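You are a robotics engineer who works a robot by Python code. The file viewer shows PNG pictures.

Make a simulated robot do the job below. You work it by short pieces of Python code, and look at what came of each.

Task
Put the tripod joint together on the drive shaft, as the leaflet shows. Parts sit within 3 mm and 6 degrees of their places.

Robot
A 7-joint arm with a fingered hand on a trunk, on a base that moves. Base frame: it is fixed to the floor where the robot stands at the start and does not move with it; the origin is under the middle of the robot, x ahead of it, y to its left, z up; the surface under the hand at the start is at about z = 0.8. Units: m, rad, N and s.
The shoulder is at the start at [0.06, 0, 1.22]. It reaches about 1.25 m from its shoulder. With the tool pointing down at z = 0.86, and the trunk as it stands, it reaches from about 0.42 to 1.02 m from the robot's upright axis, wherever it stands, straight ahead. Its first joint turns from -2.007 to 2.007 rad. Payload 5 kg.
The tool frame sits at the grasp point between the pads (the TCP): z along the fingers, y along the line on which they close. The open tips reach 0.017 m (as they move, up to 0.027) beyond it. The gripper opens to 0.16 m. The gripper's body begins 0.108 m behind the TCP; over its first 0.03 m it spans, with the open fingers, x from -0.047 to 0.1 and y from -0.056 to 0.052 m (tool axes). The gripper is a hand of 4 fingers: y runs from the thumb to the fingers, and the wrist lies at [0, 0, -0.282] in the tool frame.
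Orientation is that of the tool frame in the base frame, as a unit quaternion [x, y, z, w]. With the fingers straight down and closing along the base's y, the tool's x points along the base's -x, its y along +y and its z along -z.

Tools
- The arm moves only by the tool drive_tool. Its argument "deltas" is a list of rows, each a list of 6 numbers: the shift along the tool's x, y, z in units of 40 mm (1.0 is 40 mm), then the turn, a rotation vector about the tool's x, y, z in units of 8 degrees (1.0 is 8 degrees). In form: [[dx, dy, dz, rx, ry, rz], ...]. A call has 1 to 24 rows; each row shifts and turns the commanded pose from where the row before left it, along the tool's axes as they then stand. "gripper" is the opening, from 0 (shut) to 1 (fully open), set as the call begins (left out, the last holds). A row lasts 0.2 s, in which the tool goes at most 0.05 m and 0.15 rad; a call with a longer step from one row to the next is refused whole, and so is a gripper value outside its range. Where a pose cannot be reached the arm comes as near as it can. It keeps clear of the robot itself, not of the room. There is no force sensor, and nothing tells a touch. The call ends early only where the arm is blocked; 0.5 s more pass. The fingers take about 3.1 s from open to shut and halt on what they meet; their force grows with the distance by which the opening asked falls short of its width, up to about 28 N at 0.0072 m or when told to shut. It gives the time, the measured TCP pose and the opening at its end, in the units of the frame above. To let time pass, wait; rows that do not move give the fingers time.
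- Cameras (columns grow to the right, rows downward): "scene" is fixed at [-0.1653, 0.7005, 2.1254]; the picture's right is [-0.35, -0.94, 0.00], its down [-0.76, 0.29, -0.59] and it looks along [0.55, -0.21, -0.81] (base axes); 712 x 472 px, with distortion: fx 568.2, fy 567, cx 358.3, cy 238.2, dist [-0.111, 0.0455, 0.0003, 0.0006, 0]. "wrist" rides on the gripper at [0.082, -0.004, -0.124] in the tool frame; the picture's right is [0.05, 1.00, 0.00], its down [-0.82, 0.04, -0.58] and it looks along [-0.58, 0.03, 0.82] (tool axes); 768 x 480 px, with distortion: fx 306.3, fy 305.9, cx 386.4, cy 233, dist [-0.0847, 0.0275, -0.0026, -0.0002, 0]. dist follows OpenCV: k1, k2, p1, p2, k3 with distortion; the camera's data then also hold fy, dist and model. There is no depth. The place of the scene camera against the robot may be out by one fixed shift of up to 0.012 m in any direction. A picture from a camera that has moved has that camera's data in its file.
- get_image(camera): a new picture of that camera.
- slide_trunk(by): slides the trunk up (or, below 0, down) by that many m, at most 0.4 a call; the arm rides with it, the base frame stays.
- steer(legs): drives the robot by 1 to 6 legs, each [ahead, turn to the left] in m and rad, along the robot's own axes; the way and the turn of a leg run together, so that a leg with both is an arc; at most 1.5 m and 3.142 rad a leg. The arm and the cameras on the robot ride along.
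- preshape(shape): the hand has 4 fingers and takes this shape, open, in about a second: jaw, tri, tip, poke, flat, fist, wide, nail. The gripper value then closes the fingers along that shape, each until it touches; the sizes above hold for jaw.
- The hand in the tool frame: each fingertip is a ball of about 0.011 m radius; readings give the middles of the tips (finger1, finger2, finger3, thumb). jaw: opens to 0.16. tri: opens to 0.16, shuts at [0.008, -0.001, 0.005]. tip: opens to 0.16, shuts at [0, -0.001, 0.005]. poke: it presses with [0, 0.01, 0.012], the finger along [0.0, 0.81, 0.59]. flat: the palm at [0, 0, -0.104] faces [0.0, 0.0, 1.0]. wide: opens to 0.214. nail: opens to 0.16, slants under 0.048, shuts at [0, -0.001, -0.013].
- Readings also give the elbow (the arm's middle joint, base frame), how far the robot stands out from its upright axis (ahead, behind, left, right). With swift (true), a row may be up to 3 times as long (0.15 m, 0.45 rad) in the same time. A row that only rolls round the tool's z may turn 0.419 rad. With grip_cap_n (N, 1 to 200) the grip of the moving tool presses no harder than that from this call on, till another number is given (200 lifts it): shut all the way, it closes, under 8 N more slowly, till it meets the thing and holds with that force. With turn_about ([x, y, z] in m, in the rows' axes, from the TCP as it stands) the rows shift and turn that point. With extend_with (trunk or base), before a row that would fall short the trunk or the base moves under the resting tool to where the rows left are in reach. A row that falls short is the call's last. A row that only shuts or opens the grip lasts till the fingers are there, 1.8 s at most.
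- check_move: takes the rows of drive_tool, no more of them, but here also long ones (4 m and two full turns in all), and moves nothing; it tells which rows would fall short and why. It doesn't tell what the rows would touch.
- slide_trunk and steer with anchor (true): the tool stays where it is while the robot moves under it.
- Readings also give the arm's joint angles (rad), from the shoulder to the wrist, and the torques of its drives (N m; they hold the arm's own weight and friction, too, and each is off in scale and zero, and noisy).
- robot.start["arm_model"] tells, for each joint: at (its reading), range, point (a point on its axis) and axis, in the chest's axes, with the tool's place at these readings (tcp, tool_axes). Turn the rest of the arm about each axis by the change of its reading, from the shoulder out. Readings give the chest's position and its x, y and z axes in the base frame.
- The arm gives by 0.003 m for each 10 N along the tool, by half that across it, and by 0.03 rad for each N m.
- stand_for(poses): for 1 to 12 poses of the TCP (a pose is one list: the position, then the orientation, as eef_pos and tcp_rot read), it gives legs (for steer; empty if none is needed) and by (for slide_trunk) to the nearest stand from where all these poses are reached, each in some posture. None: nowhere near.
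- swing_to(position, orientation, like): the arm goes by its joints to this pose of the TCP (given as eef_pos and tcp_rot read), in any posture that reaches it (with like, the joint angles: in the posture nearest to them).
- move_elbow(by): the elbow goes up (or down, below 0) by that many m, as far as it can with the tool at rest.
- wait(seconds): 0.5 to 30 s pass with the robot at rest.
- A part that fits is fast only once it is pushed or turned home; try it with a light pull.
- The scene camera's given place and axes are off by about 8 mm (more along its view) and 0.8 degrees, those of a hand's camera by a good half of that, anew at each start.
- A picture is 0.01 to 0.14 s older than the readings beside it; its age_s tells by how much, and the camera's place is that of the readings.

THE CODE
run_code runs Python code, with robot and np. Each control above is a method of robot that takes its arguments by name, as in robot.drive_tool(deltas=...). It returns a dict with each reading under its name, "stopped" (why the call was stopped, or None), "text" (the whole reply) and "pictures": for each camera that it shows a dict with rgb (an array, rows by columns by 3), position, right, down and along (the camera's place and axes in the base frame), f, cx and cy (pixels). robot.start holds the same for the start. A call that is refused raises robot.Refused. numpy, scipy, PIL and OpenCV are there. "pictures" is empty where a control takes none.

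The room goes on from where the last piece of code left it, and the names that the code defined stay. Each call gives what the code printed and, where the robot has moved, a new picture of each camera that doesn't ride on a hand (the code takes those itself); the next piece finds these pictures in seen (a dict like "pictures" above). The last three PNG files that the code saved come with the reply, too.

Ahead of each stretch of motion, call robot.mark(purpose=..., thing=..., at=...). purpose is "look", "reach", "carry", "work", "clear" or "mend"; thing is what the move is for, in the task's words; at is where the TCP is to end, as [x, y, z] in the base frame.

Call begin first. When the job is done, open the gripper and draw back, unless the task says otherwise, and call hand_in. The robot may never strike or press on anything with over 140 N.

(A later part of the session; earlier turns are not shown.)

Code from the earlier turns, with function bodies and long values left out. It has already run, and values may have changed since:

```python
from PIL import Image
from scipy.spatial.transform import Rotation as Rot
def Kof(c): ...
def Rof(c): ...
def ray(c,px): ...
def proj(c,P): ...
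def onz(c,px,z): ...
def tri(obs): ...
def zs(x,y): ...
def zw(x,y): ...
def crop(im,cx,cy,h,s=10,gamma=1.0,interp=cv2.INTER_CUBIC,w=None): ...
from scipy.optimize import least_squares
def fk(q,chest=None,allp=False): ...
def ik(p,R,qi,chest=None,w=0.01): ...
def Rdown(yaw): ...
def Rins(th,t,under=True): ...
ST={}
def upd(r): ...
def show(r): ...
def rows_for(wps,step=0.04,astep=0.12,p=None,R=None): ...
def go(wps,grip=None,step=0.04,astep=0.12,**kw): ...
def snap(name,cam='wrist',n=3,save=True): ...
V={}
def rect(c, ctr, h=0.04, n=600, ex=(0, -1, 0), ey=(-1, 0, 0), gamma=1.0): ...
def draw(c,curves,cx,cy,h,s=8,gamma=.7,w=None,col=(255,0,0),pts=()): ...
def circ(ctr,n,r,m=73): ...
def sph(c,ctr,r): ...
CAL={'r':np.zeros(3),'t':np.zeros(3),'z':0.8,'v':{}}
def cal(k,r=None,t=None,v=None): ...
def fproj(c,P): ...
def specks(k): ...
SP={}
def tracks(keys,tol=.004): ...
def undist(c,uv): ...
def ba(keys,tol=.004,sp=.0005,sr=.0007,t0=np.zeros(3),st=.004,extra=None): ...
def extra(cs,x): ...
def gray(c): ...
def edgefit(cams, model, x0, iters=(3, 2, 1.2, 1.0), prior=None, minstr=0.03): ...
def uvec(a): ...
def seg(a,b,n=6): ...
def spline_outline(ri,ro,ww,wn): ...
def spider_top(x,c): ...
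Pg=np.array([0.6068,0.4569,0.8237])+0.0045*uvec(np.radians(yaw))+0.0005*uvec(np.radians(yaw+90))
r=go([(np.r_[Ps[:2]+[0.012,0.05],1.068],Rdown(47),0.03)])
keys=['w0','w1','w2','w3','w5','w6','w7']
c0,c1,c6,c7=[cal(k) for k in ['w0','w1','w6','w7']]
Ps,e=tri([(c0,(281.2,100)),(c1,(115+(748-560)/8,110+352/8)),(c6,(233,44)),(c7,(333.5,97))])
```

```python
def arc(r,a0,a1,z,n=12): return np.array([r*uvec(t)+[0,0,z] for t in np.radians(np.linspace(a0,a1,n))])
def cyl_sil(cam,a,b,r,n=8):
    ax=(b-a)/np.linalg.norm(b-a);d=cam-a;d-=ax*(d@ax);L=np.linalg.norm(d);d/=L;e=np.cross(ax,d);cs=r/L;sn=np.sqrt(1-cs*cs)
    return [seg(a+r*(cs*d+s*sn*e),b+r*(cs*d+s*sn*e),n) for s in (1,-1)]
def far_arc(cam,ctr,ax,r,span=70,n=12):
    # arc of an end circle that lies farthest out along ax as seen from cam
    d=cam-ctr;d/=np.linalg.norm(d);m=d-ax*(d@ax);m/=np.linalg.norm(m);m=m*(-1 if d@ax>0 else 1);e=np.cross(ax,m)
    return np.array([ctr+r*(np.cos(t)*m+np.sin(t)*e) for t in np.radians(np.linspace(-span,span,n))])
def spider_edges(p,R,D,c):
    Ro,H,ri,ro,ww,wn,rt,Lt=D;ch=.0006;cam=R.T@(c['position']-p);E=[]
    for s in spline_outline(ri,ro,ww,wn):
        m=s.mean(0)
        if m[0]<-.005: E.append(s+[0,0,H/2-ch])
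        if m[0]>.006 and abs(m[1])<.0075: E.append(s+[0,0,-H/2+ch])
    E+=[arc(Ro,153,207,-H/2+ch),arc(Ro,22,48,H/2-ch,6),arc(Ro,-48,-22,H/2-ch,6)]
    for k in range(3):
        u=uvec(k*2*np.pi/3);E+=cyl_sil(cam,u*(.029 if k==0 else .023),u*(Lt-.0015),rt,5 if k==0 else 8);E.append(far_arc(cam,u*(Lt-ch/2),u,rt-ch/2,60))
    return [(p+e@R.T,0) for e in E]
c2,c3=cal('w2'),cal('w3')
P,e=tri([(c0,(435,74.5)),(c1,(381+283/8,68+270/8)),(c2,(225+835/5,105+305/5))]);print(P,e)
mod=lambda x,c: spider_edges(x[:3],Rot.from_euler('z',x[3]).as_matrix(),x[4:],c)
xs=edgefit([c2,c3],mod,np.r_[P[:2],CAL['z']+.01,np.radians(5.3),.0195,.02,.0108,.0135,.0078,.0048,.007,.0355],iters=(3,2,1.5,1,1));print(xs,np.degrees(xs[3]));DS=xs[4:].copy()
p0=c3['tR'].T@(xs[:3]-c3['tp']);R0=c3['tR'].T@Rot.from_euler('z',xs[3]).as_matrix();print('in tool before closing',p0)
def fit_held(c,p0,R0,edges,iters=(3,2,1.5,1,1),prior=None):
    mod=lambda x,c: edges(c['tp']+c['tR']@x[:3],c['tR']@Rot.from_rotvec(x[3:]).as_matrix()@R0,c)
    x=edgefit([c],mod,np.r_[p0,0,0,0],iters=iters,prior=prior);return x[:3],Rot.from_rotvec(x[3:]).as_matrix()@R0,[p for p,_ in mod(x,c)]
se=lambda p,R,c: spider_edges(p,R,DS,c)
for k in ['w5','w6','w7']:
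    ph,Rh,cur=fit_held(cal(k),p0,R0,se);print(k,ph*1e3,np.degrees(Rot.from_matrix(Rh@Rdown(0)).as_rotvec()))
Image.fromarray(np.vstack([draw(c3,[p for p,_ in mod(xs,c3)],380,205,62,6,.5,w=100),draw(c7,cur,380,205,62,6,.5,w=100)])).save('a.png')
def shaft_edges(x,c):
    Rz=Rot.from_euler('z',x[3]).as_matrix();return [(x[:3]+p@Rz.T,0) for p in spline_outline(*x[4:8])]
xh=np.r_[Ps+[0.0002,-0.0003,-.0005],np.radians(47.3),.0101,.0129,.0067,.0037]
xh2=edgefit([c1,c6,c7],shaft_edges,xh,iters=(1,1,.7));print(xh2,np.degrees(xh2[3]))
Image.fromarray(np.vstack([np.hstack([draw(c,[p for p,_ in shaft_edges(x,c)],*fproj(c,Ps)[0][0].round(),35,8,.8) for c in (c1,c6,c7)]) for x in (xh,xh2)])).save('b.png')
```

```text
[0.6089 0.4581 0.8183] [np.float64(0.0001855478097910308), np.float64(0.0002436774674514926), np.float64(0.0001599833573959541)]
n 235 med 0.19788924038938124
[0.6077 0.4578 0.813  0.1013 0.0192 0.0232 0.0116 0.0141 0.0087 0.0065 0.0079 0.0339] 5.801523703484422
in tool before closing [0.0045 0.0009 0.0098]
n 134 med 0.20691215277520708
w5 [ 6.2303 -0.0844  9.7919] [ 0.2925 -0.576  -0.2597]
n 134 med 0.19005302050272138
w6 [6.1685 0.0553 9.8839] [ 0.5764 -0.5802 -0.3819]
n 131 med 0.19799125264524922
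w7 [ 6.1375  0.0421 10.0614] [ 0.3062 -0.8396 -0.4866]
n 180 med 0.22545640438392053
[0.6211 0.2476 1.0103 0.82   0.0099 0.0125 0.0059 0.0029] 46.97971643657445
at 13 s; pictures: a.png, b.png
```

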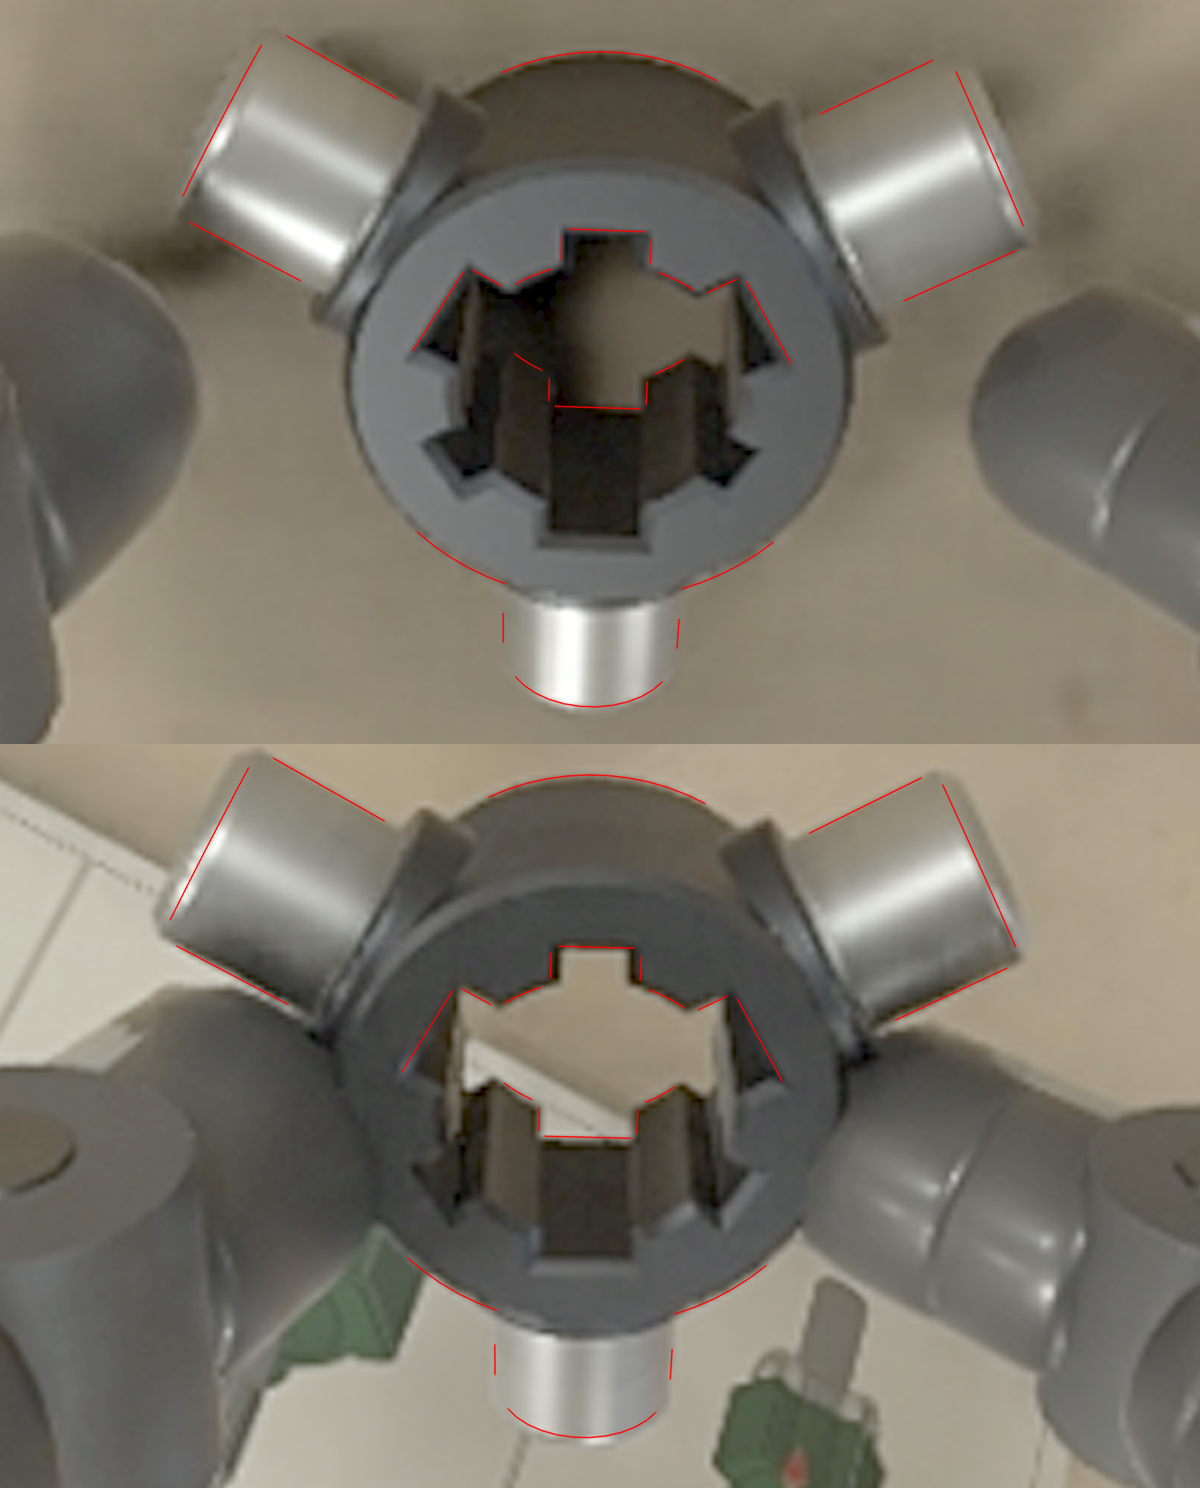

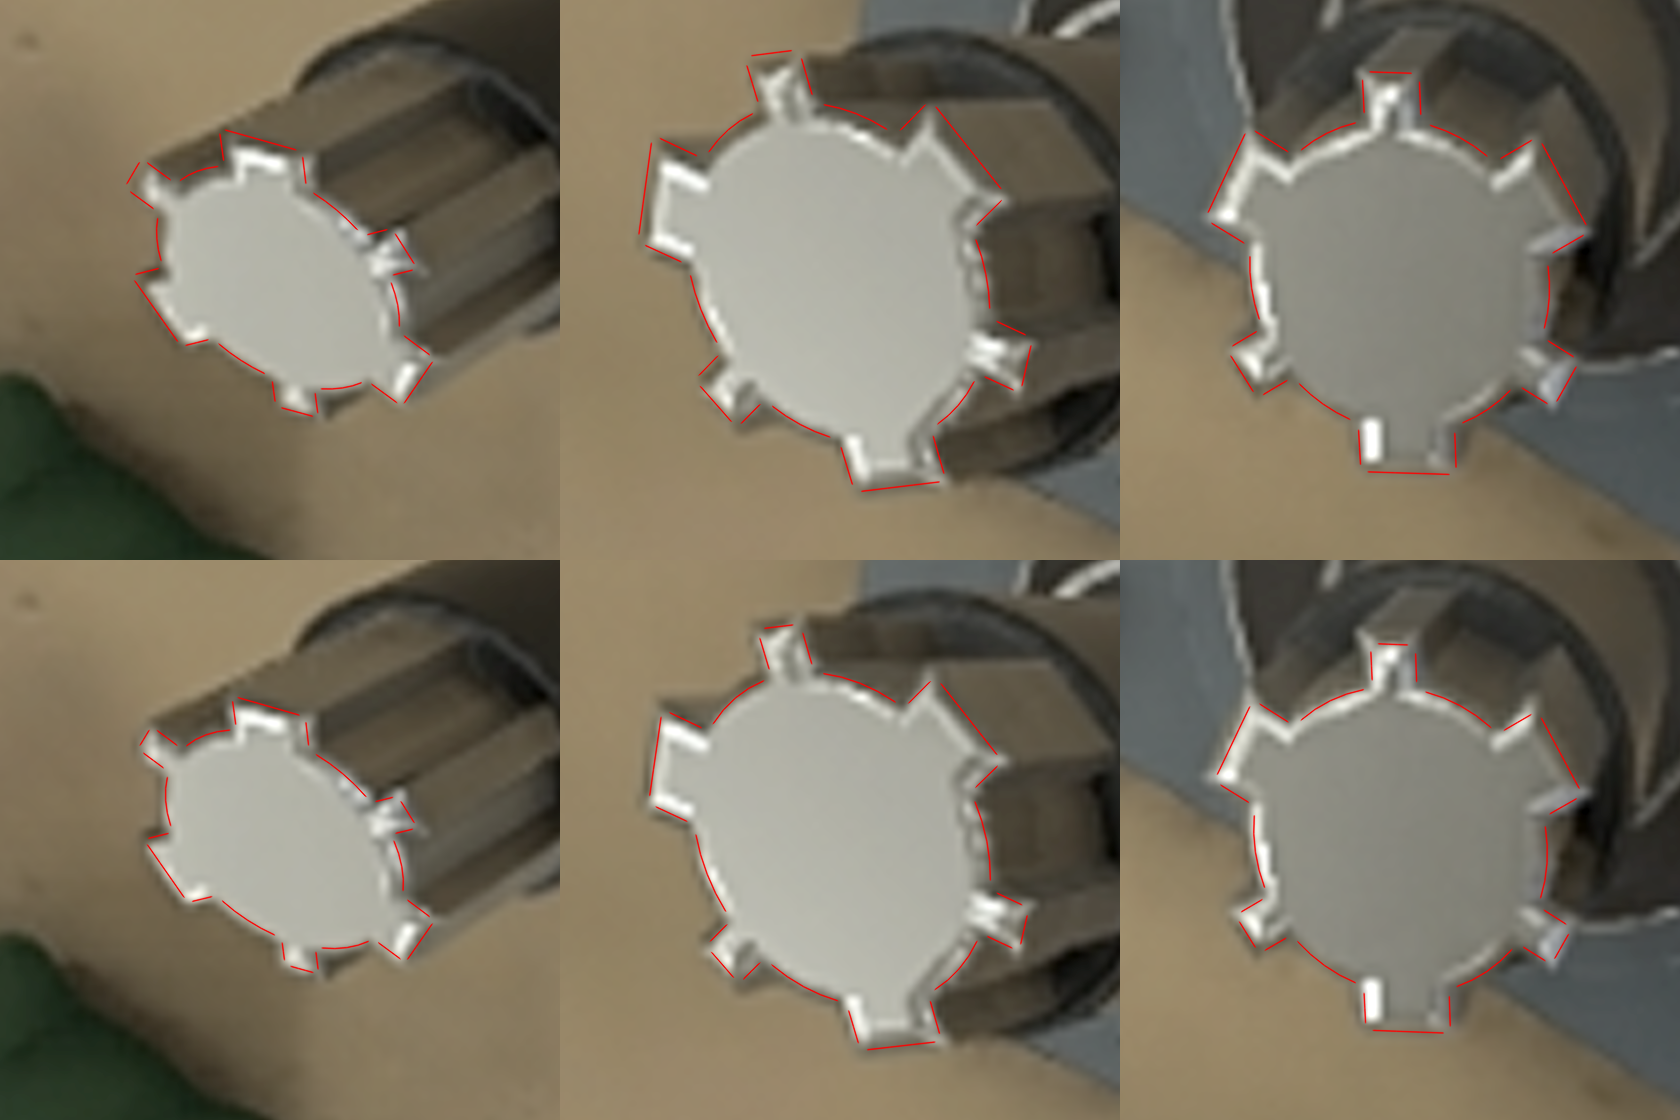

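```python
SH=np.array([0.6210,0.2476,1.011]);SHY=np.radians(47.2)
ph=np.array([6.15,0.0,9.9])*1e-3;Rh=Rot.from_rotvec(np.radians([.35,-.65,-.4])).as_matrix()@Rdown(0)
def sync(k):
    c=cal(k);ST['cp']=c['tp'].copy();ST['cR']=c['tR'].copy()
def locate(k,tol=.002):
    # pose of one more view against the known specks, calibration held
    ref=[q for q in CAL['v'] if q!=k];tr=tracks(ref,.0015);PP=np.array([t['P'] for t in tr])
    if k not in SP: SP[k]=[u for _,u in specks(k)]
    v=np.zeros(6)
    for tl in (tol*1.5,tol*.6):
        c=cal(k,v=v);A=[];B=[]
        for u in SP[k]:
            d=np.linalg.norm(PP-onz(c,u,CAL['z']),axis=1);j=d.argmin()
            if d[j]<tl:A.append(PP[j]);B.append(u)
        if len(A)<4: print('few specks',len(A));return cal(k)
        A=np.array(A);B=np.array(B)
        def f(v):
            e=(fproj(cal(k,v=v),A)[0]-B).ravel()/.25;return np.r_[np.sign(e)*np.sqrt(2*np.log1p(e*e/2)),v[:3]/.0005,v[3:]/.0008]
        s=least_squares(f,v,x_scale=1e-3);v=s.x
    CAL['v'][k]=v;c=cal(k);print(k,'specks',len(A),'med',(np.median(np.abs(s.fun[:-6]))*.25).round(2),'v',(v*1e3).round(2),'cam-cmd',((c['tp']-c['cp'])*1e3).round(1),np.degrees(Rot.from_matrix(c['tR']@c['cR'].T).as_rotvec()).round(2));return c
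sync('w7')
Rt=Rot.from_euler('z',SHY).as_matrix()@Rh.T; Pt=SH+[0,0,.011]-Rt@ph
r=go([(Pt+[0,0.004,.018],Rt,.02),(Pt+[0,0,.005],None,.008)])
snap('w8',save=False);c8=locate('w8')
p8,R8,cur=fit_held(c8,ph,Rh,se);Pw=c8['tp']+c8['tR']@p8;Rw=c8['tR']@R8
print('held',p8*1e3,'spider-shaft mm',(Pw-SH)*1e3,'rot',np.degrees(Rot.from_matrix(Rw@Rot.from_euler('z',-SHY).as_matrix()).as_rotvec()))
Image.fromarray(draw(c8,cur+[p for p,_ in shaft_edges(np.r_[SH-[0,0,.0006],SHY,.01,.0128,.0065,.0035],c8)],380,175,90,6,.6,w=110)).save('a.png')
```

```text
t 14.4 stop None p [0.6256 0.2524 1.0383] dp(mm) [0.3 0.3 1.5] dR(deg) [-0.08  0.04  0.23] open 0.0335
  q [ 0.012  0.579  0.557  1.895 -0.412  0.798 -1.621] tq [3.09, -31.82, 5.03, -14.29, -0.28, -0.23, -0.42] chest [0.0011 0.0008 1.2193]
w8 specks 47 med 0.07 v [ 0.52  1.12 -0.94  0.04 -0.89 -1.45] cam-cmd [0.5 1.4 0.3] [-0.07  0.04  0.18]
n 131 med 0.19587953088544977
held [6.2943 0.0002 9.7338] spider-shaft mm [ 0.4569  1.2216 16.5024] rot [ 0.6377 -0.2068  0.2796]
at 14 s; pictures: scene, a.png
```

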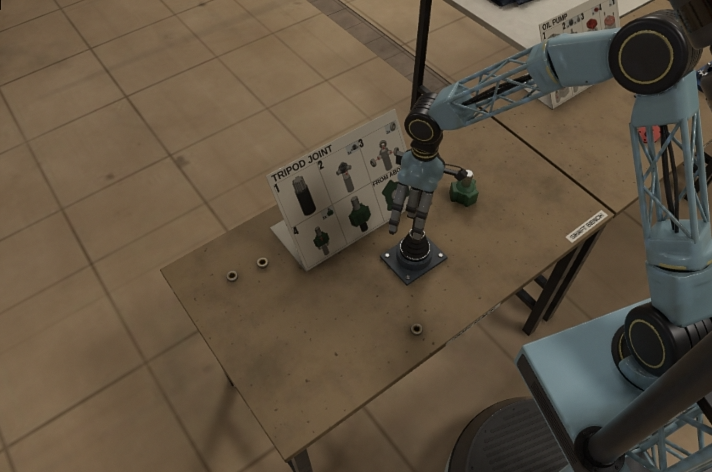

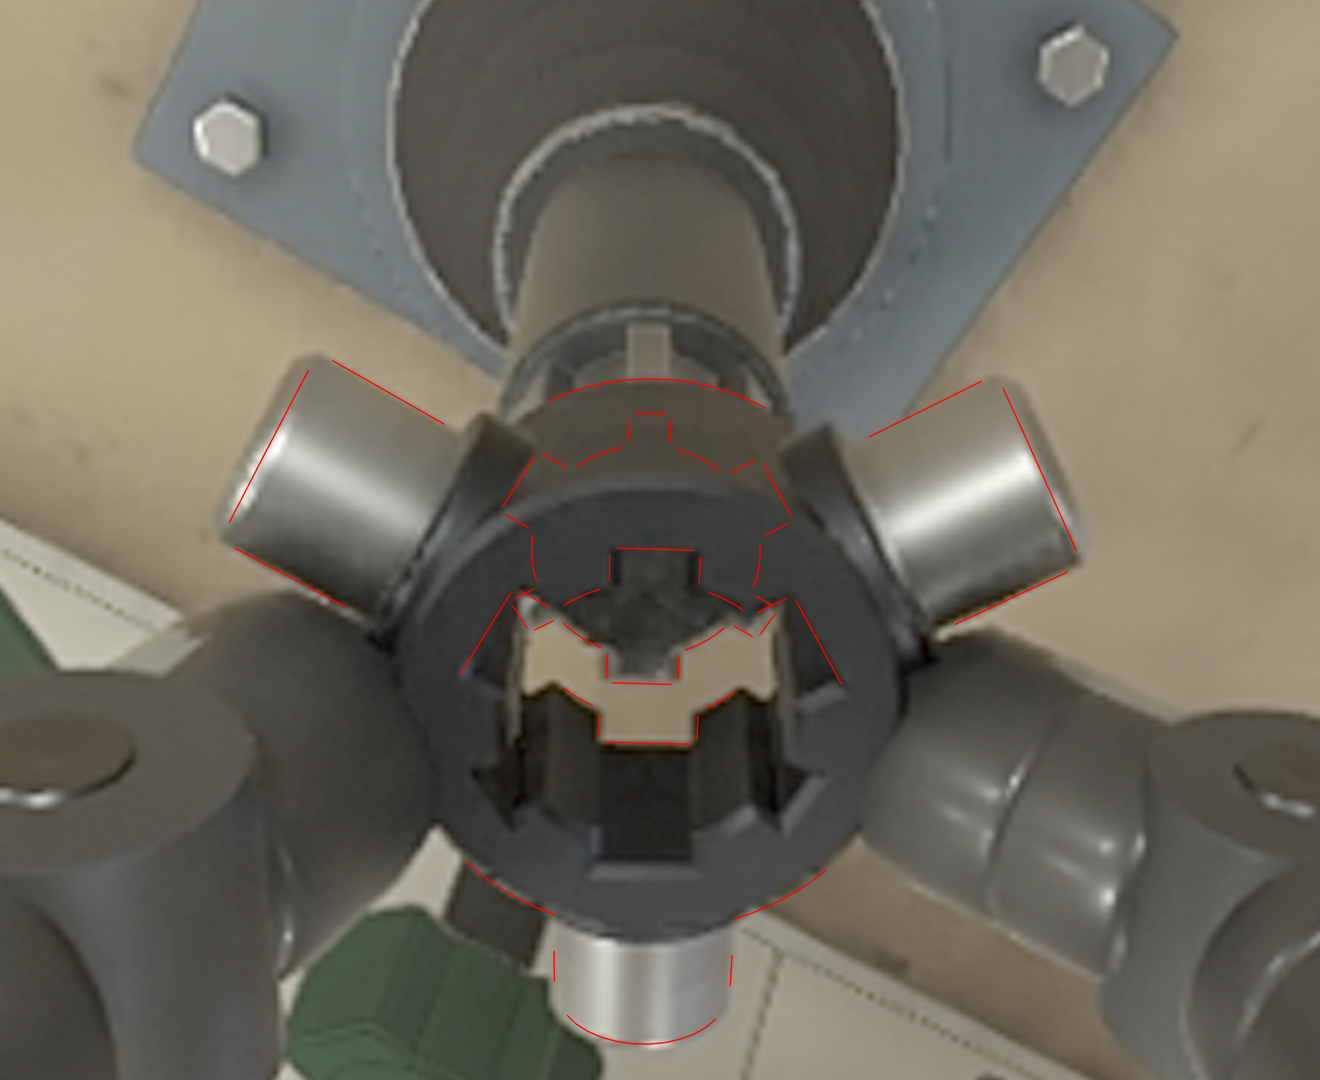

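```python
sync('w8'); ph,Rh=p8,Rot.from_matrix([Rh,R8]).mean().as_matrix()
Rt=Rot.from_euler('z',SHY).as_matrix()@Rh.T; Pt=SH+[0,0,.011]-Rt@ph
robot.mark(purpose='work',thing='spider',at=(Pt-[0,0,.024]).tolist())
r=go([(Pt+[0,0,.003],Rt,.003),(Pt+[0,0,-.007],None,.0025)])
snap('w9',save=False);c9=locate('w9')
p9,R9,cur=fit_held(c9,ph,Rh,se);Pw=c9['tp']+c9['tR']@p9;Rw=c9['tR']@R9
print('held',p9*1e3,'spider-shaft mm',(Pw-SH)*1e3,'rot',np.degrees(Rot.from_matrix(Rw@Rot.from_euler('z',-SHY).as_matrix()).as_rotvec()))
sho=[circ(SH-[0,0,.024],[0,0,1],.0145)]
Image.fromarray(np.hstack([draw(c9,cur+[p for p,_ in shaft_edges(np.r_[SH-[0,0,.0006],SHY,.01,.0128,.0065,.0035],c8)],380,185,70,6,.6,w=80),draw(c1,sho,155,145,35,12,.6)])).save('a.png')
```

```text
t 15.7 stop None p [0.6264 0.2511 1.026 ] dp(mm) [ 0.9 -1.2  1.4] dR(deg) [-0.18  0.09 -0.44] open 0.0332
  q [ 0.     0.597  0.541  1.895 -0.426  0.787 -1.602] tq [2.38, -33.33, 4.83, -14.15, -0.37, -0.46, -0.34] chest [0.0011 0.0008 1.2193]
w9 specks 53 med 0.06 v [-0.72  0.41  0.2  -0.13 -0.57  0.92] cam-cmd [0.7 0.2 1. ] [-0.2   0.14 -0.28]
n 127 med 0.20605570698101955
held [6.3658 0.1127 9.5552] spider-shaft mm [0.5738 0.1833 5.1626] rot [ 0.4524 -0.2909 -0.2175]
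at 16 s; pictures: scene, a.png
```

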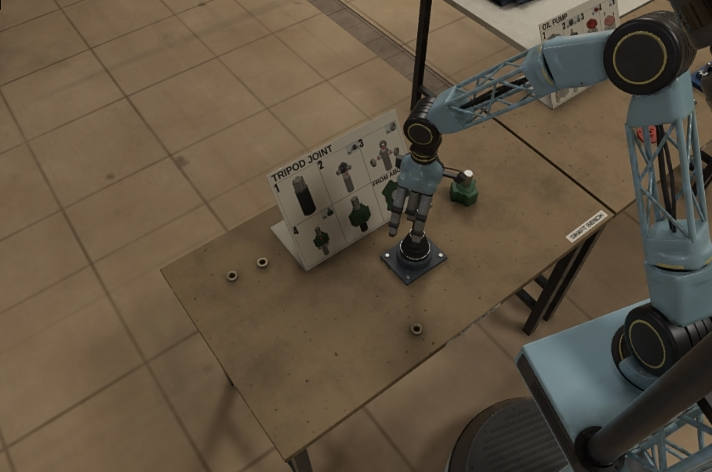

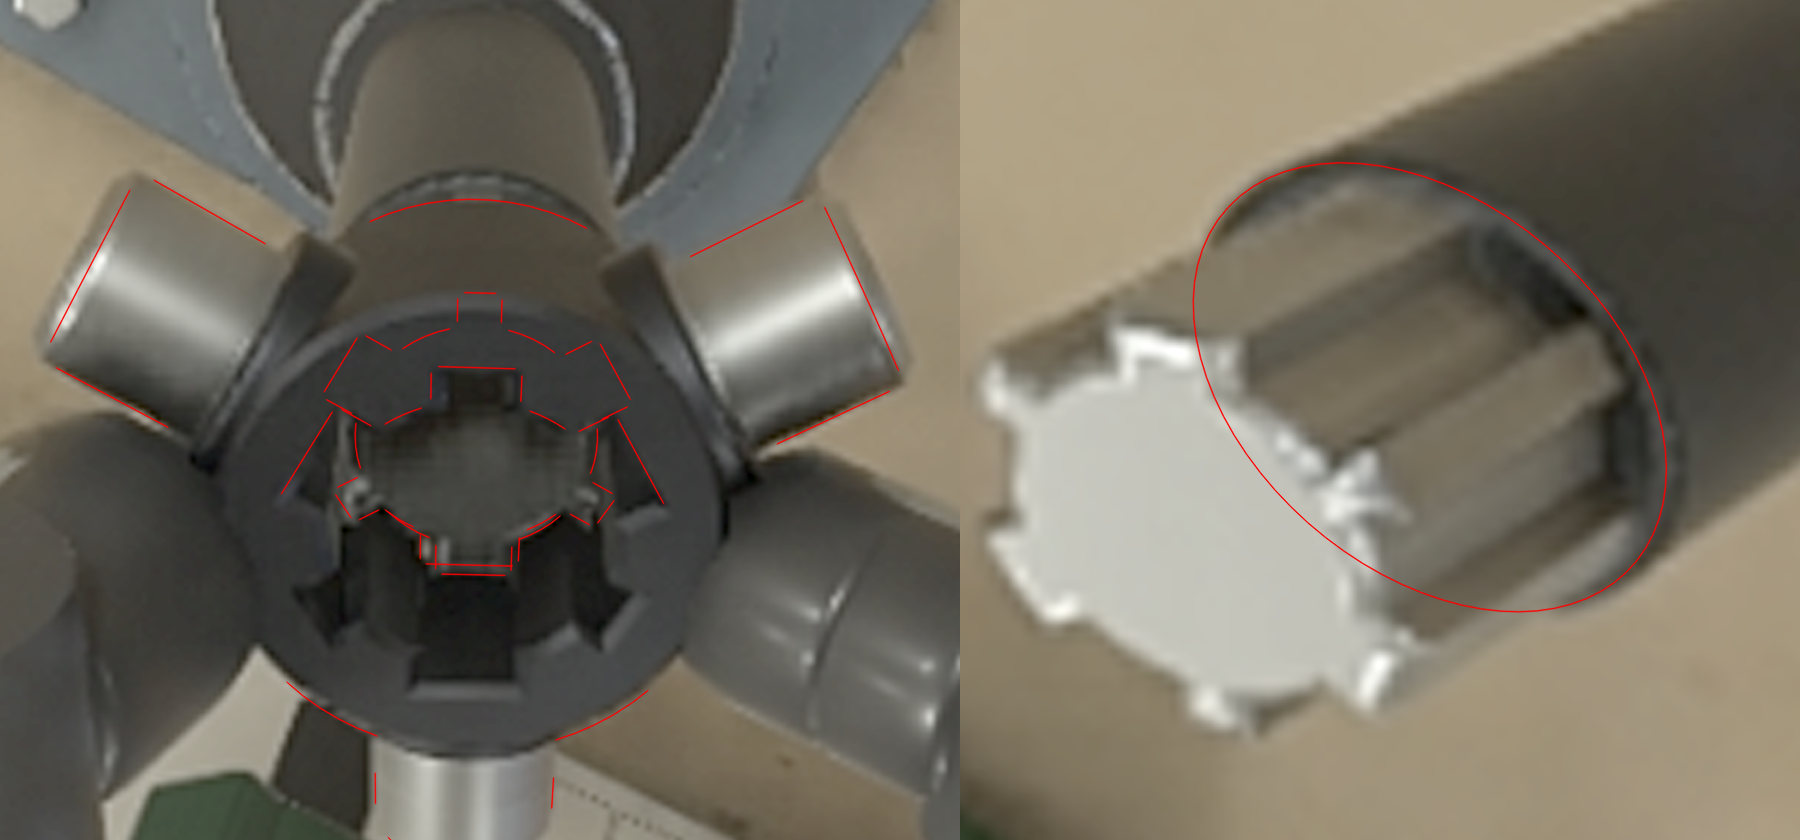

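```python
sync('w9')
r=go([(ST['cp']+[-.0003,0,-.016],None,.004),(ST['cp']+[-.0003,0,-.023],None,.002)]);print(r['fingertips'])
def chk_spider(k):
    global pk,Rk
    snap(k,save=False);c=locate(k)
    pk,Rk,cur=fit_held(c,pk,Rk,se,iters=(4,3,2,1.5,1,1));Pw=c['tp']+c['tR']@pk;Rw=c['tR']@Rk
    print('held',pk*1e3,'spider-shaft mm',(Pw-SH)*1e3,'rot',np.degrees(Rot.from_matrix(Rw@Rot.from_euler('z',-SHY).as_matrix()).as_rotvec()))
    Image.fromarray(draw(c,cur+[p for p,_ in shaft_edges(np.r_[SH-[0,0,.0006],SHY,.01,.0128,.0065,.0035],c)],380,195,70,7,.6,w=100)).save('a.png')
pk,Rk=p9,R9;chk_spider('w10')
```

```text
t 17.6 stop None p [0.625  0.2521 1.0062] dp(mm) [-0.9 -0.4  3.6] dR(deg) [ 0.01 -0.05 -0.16] open 0.0335
  q [-0.012  0.621  0.525  1.904 -0.445  0.754 -1.588] tq [3.35, -28.52, 3.86, -11.09, -0.26, -0.1, -0.43] chest [0.0008 0.0006 1.2195]
[[0.0304, 0.094, 0.0055], [-0.0005, 0.0266, 0.006], [-0.0303, 0.0944, 0.0045], [0.0001, -0.0276, 0.0031]]
w10 specks 54 med 0.06 v [ 0.05  0.66 -0.19 -0.96 -0.24 -0.3 ] cam-cmd [-0.2 -0.1  4.4] [ 0.13 -0.14  0.04]
n 114 med 0.20902048631964418
held [6.4293 0.1483 9.4744] spider-shaft mm [  0.0678   0.0576 -13.4058] rot [ 0.4085 -0.2537  0.1464]
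at 18 s; pictures: scene, a.png
```

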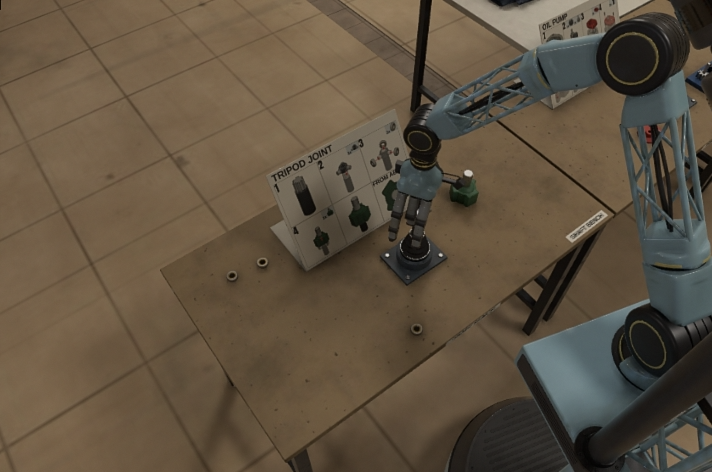

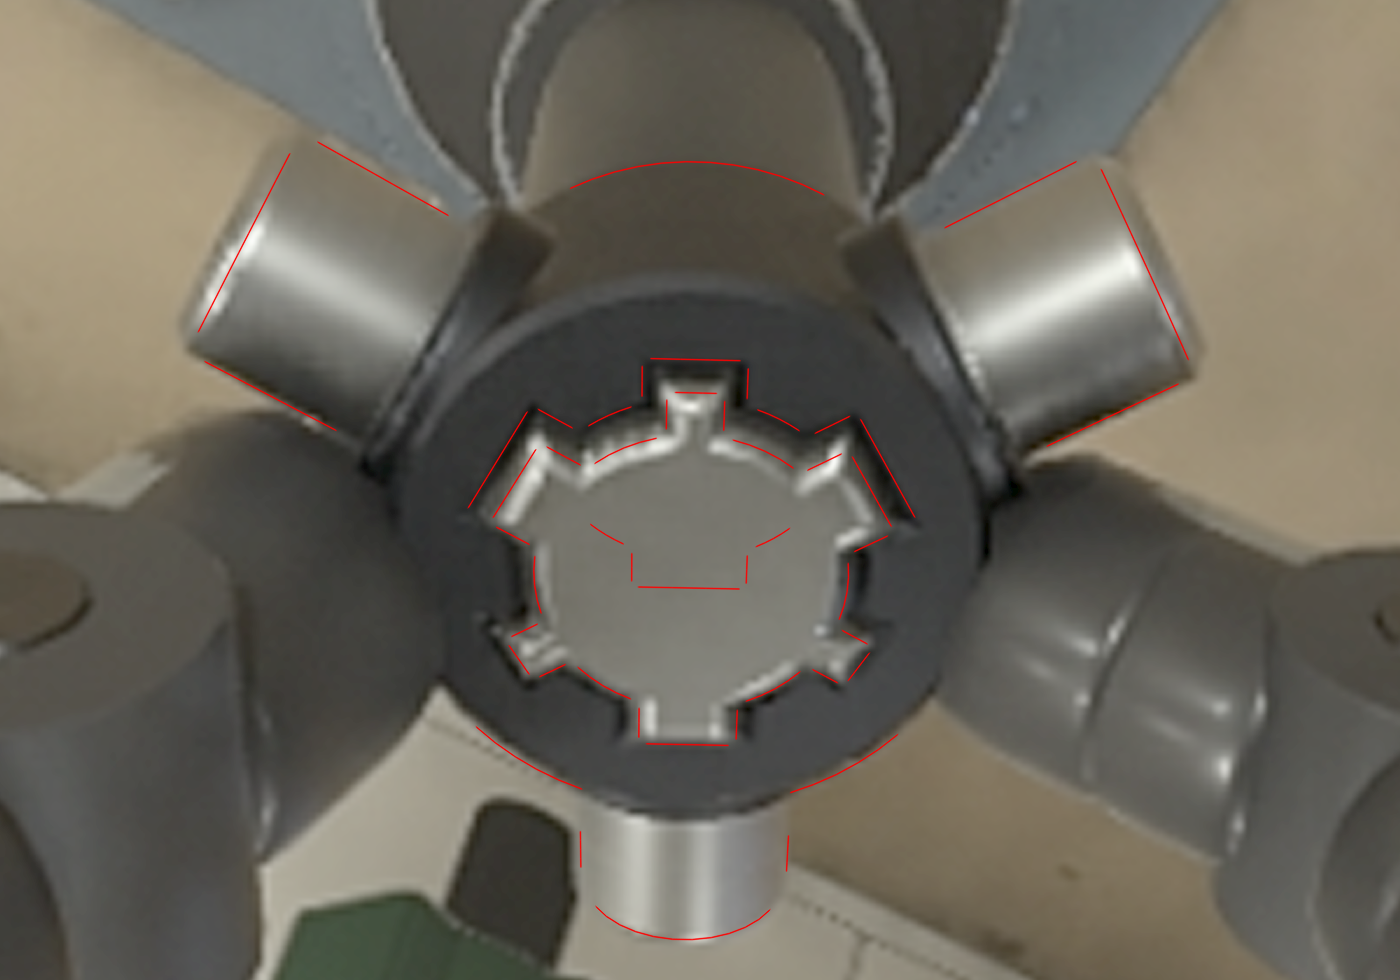

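```python
r=go([(ST['cp']+[0,0,.0065],None,.0033)]);chk_spider('w11')
```

```text
t 18.4 stop None p [0.626  0.2516 1.0107] dp(mm) [ 0.1 -0.9  1.6] dR(deg) [ 0.01 -0.05 -0.16] open 0.0333
  q [-0.009  0.614  0.529  1.904 -0.442  0.761 -1.59 ] tq [3.34, -32.43, 4.4, -12.61, -0.2, 0.54, -0.38] chest [0.0011 0.0009 1.2193]
w11 specks 60 med 0.05 v [ 0.75  1.21 -0.05  0.46 -0.81 -0.56] cam-cmd [-0.4 -0.5  1.5] [ 0.07 -0.13  0.03]
n 104 med 0.18434612789160126
held [6.4146 0.0409 9.8762] spider-shaft mm [ -0.0618  -0.4085 -10.1325] rot [-0.0924 -0.1626  0.1239]
at 18 s; pictures: scene, a.png
```

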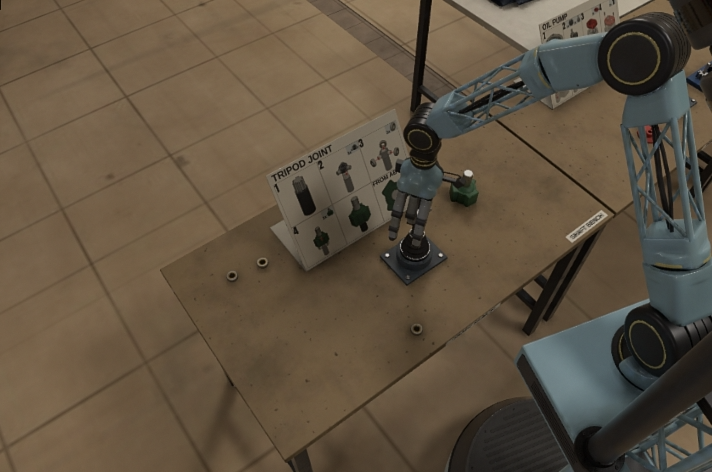

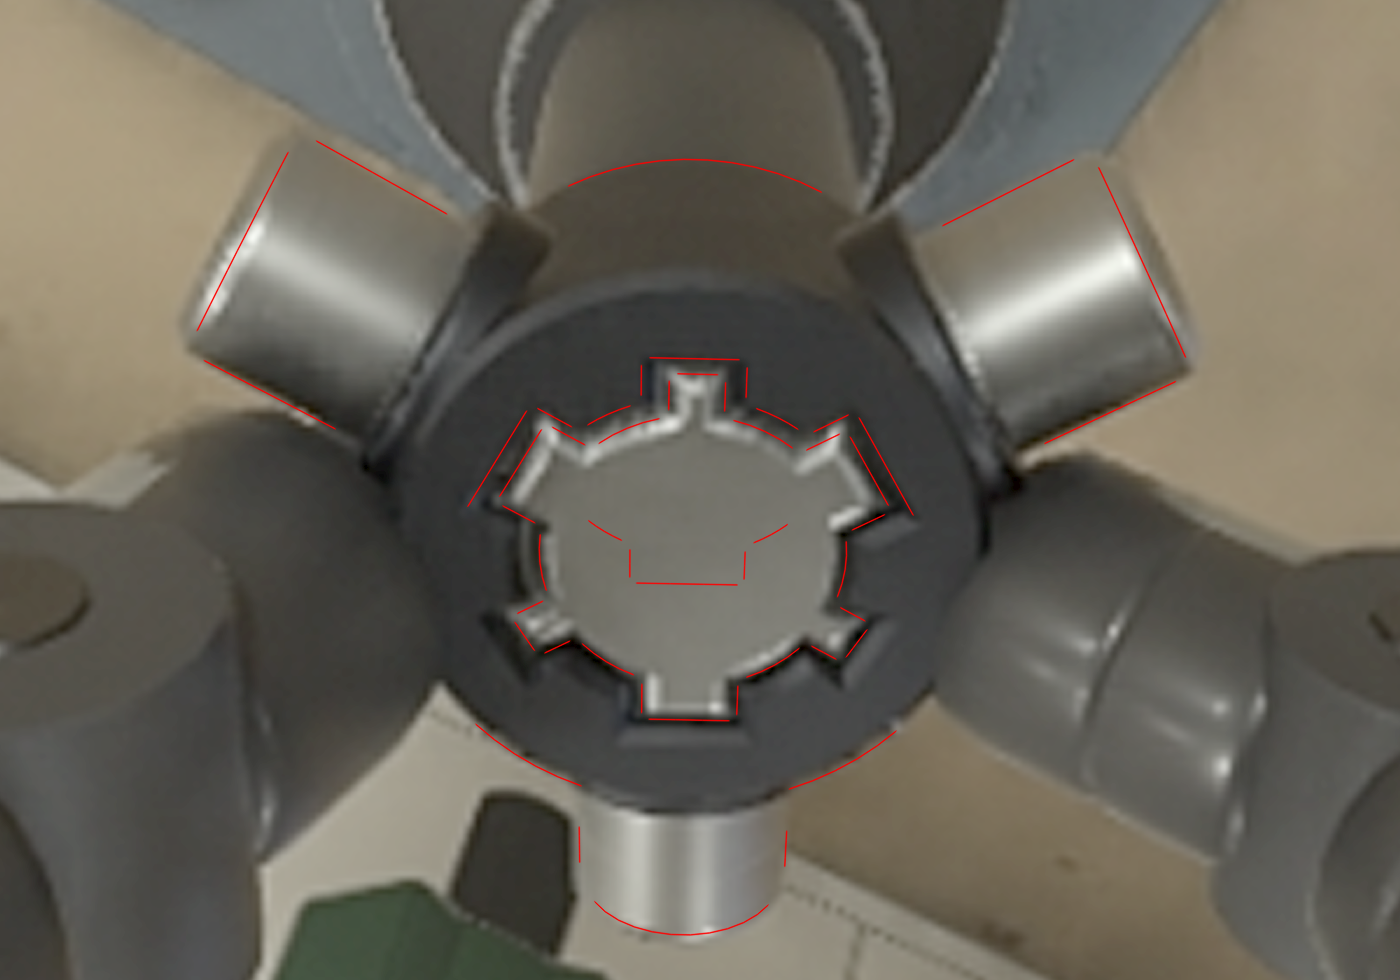

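```python
sync('w11')
r=go([(ST['cp']+[0,0.0002,-.012],None,.003)]);chk_spider('w12')
def sho(x,c):
    d=c['position']-x[:3];a=np.degrees(np.arctan2(d[1],d[0]));return [(np.r_[SH[:2],x[2]]+arc(x[3],a-80,a+80,0,30),0)]
x=edgefit([c1,c6,c7,c8],lambda x,c:sho(np.r_[SH[:2],x],c),[SH[2]-.0245,.0148],iters=(1.5,1,1));print('shoulder edge',(x[0]-SH[2])*1e3,x[1])
Image.fromarray(np.hstack([draw(c,[p for p,_ in sho(np.r_[SH[:2],x],c)],*fproj(c,SH-[0,0,.02])[0][0].round(),35,6,.6) for c in (c1,c6,c7,c8)])).save('b.png')
```

```text
t 19.8 stop None p [0.6258 0.2514 1.0065] dp(mm) [ 0.3 -0.7  7.9] dR(deg) [ 0.13 -0.33 -0.09] open 0.034
  q [-0.014  0.621  0.524  1.906 -0.449  0.747 -1.585] tq [2.0, -21.85, 2.12, -6.29, -0.07, 0.05, -0.31] chest [ 0.0001 -0.0002  1.2194]
w12 specks 58 med 0.07 v [ 0.11  0.18  0.25 -0.78 -0.05 -0.51] cam-cmd [ 0.3 -0.   7.3] [ 0.14 -0.27  0.01]
n 112 med 0.19005453213000204
held [6.6405 0.0383 8.3318] spider-shaft mm [  0.188   -0.3531 -13.3178] rot [-0.588   0.2285  0.0555]
n 97 med 0.21083438165348653
shoulder edge -25.25040771923104 0.01503370420979239
at 20 s; pictures: scene, a.png, b.png
```

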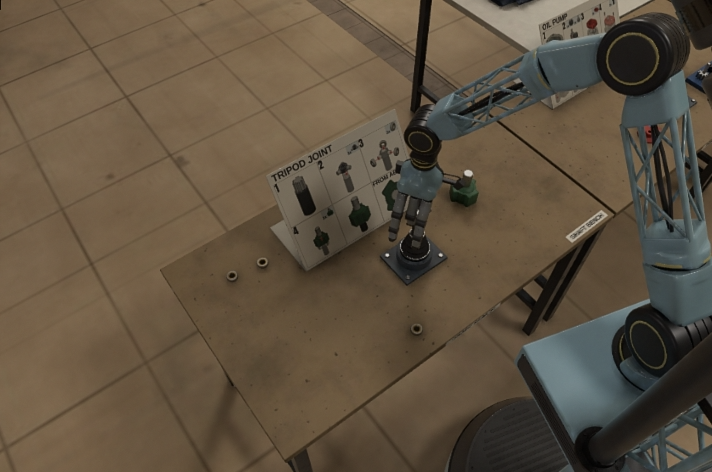

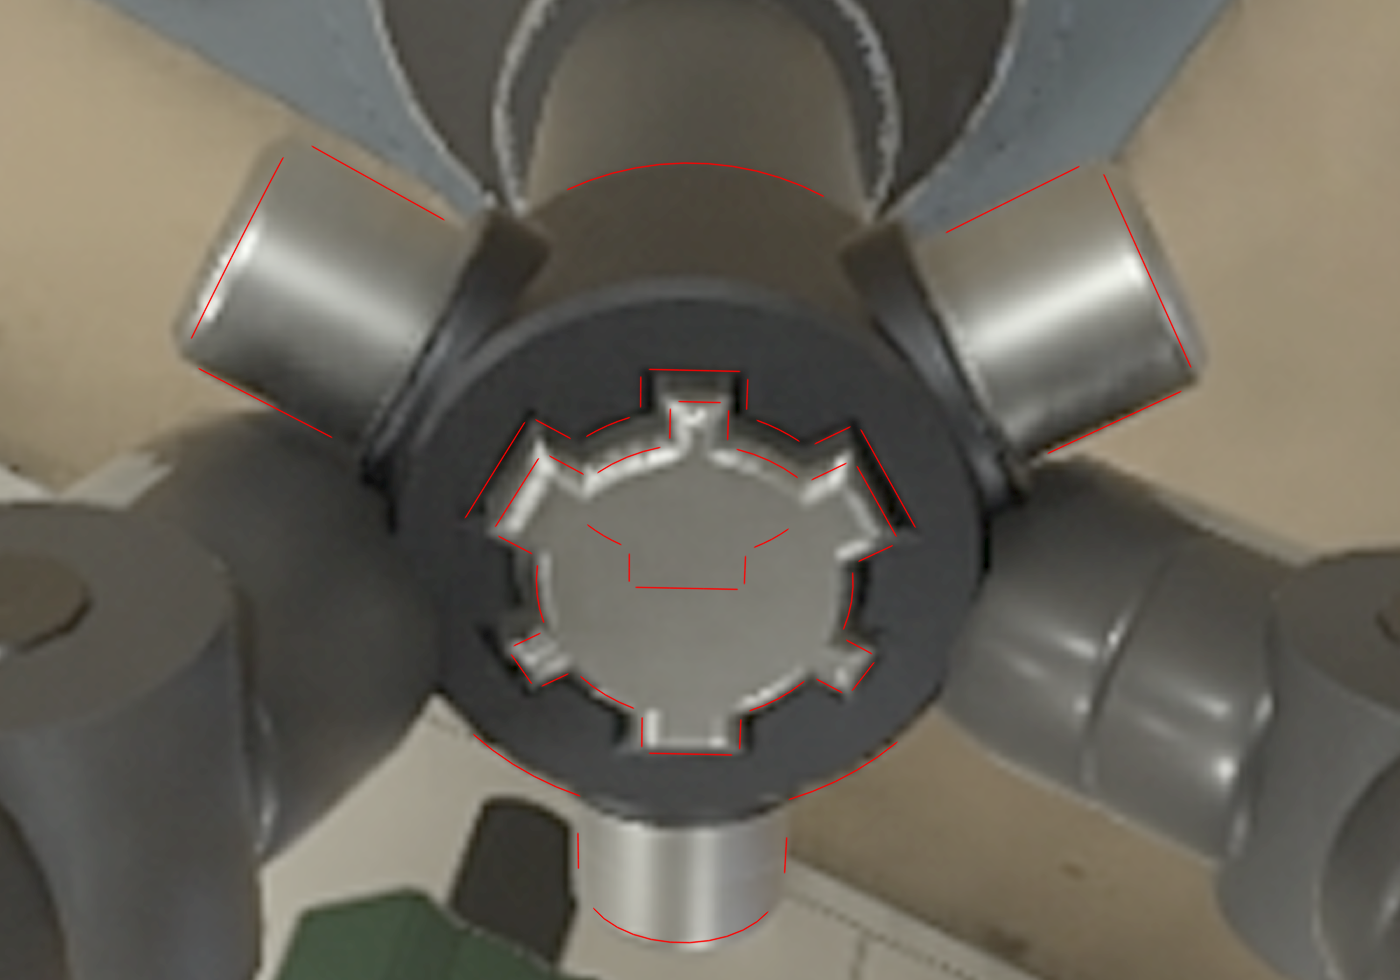

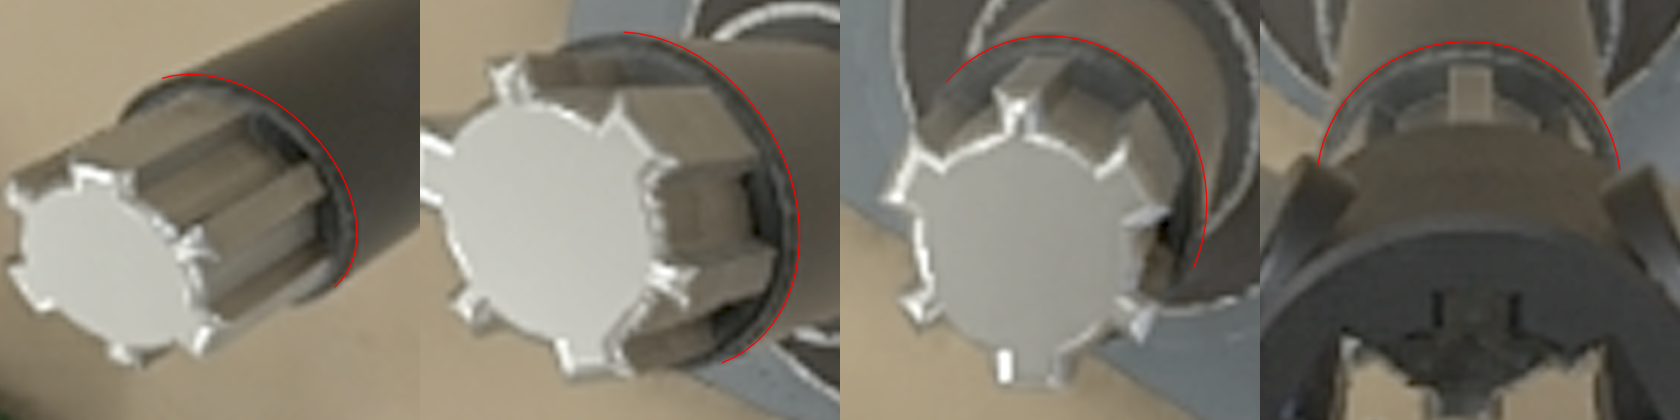

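```python
SPC=np.r_[SH[:2],SH[2]-.0134]
c1,c7,c8,c10=[cal(k) for k in ['w1','w7','w8','w10']]
Image.fromarray(V['w10']['rgb']).save('a.png')
PA,e=tri([(c0,(521,154.3)),(c7,(461,302))]);print(PA,e)
PB,e=tri([(c1,(559+(1412-1120)/11.2,179+290/11.2)),(c7,(491.5,323))]);print(PB,e)
Image.fromarray(np.vstack([np.hstack([crop(c['rgb'],*fproj(c,P)[0][0].round(),16,12,.8) for c in (c1,c7,c8,c10)]) for P in (PA,PB)])).save('b.png')
def Rpick(g,t):
    gv=uvec(np.radians(g));t=np.radians(t);dn=np.array([0,0,-1.]);z=np.cos(t)*dn-np.sin(t)*gv;x=np.cos(t)*gv+np.sin(t)*dn
    return np.array([x,np.cross(z,x),z]).T
def cm(wps):
    rows,_,_=rows_for(wps,step=.25,astep=.6);r=robot.check_move(deltas=rows);print(len(rows),r['text']);return r
def sim(wps,q=None,chest=None):
    q=ST['q'].copy() if q is None else q;p,R=fk(q,chest)
    for wp in wps:
        p1=np.array(wp[0]);R1=R if wp[1] is None else wp[1];rv=Rot.from_matrix(R.T@R1).as_rotvec();n=int(max(np.linalg.norm(p1-p)/.04,np.linalg.norm(rv)/.15))+1;em=0
        for i in range(1,n+1): q,e=ik(p+(p1-p)*i/n,R@Rot.from_rotvec(rv*i/n).as_matrix(),q,chest,w=.05);em=max(em,e)
        p,R=p1,R1;print(q.round(2),round(em,3))
    return q
for th in (47.2,167.2):
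    u=uvec(np.radians(th))
    w=[(ST['cp']+[0,0,.06],None),([.66,.66,1.0],Rpick(200,32)),([PB[0],PB[1],.82],None),([.68,.68,.95],None),([.6,.5,1.05],Rins(th if th<100 else 107,60,False)),(SPC+u*.07,Rins(th,32,False)),(SPC+u*.03,None)]
    sim(w);cm(w)
```

```text
[0.7448 0.6547 0.8085] [np.float64(0.0009145066663496033), np.float64(0.0009145066663494812)]
[0.7298 0.7448 0.8116] [np.float64(9.273562798598404e-05), np.float64(9.273562798567706e-05)]
[ 0.02  0.55  0.57  1.89 -0.39  0.83 -1.63] 0.0
[-0.95  0.83 -0.03  1.5  -0.7   0.43 -0.4 ] 0.0
[-0.91  1.28  0.01  0.99 -0.68  0.48 -0.46] 0.0
[-0.94  0.94 -0.04  1.4  -0.7   0.41 -0.4 ] 0.0
[-0.55  1.03  0.45  1.03 -0.35  1.68 -1.44] 0.001
[-0.58  1.23 -0.07  0.88 -0.21  2.01 -1.86] 0.011
[-0.57  1.14 -0.07  1.08 -0.21  1.9  -1.85] 0.0
9 every row is in reach
fingertips at the last pose, as now bent (base frame): [[0.558, 0.319, 1.019], [0.62, 0.283, 0.994], [0.58, 0.342, 0.968], [0.66, 0.249, 0.995]]
[ 0.02  0.55  0.57  1.89 -0.39  0.83 -1.63] 0.0
[-0.95  0.83 -0.03  1.5  -0.7   0.43 -0.4 ] 0.0
[-0.91  1.28  0.01  0.99 -0.68  0.48 -0.46] 0.0
[-0.94  0.94 -0.04  1.4  -0.7   0.41 -0.4 ] 0.0
[-0.64  0.89  0.46  1.33 -0.75  1.44 -2.16] 0.001
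[-0.63  0.64  0.28  2.44 -1.99  1.12 -1.74] 0.001
[-0.58  0.64  0.24  2.39 -2.05  1.07 -1.78] 0.0
11 every row is in reach
fingertips at the last pose, as now bent (base frame): [[0.59, 0.158, 1.019], [0.59, 0.229, 0.993], [0.559, 0.165, 0.968], [0.6, 0.281, 0.995]]
at 20 s; pictures: scene, a.png, b.png
```

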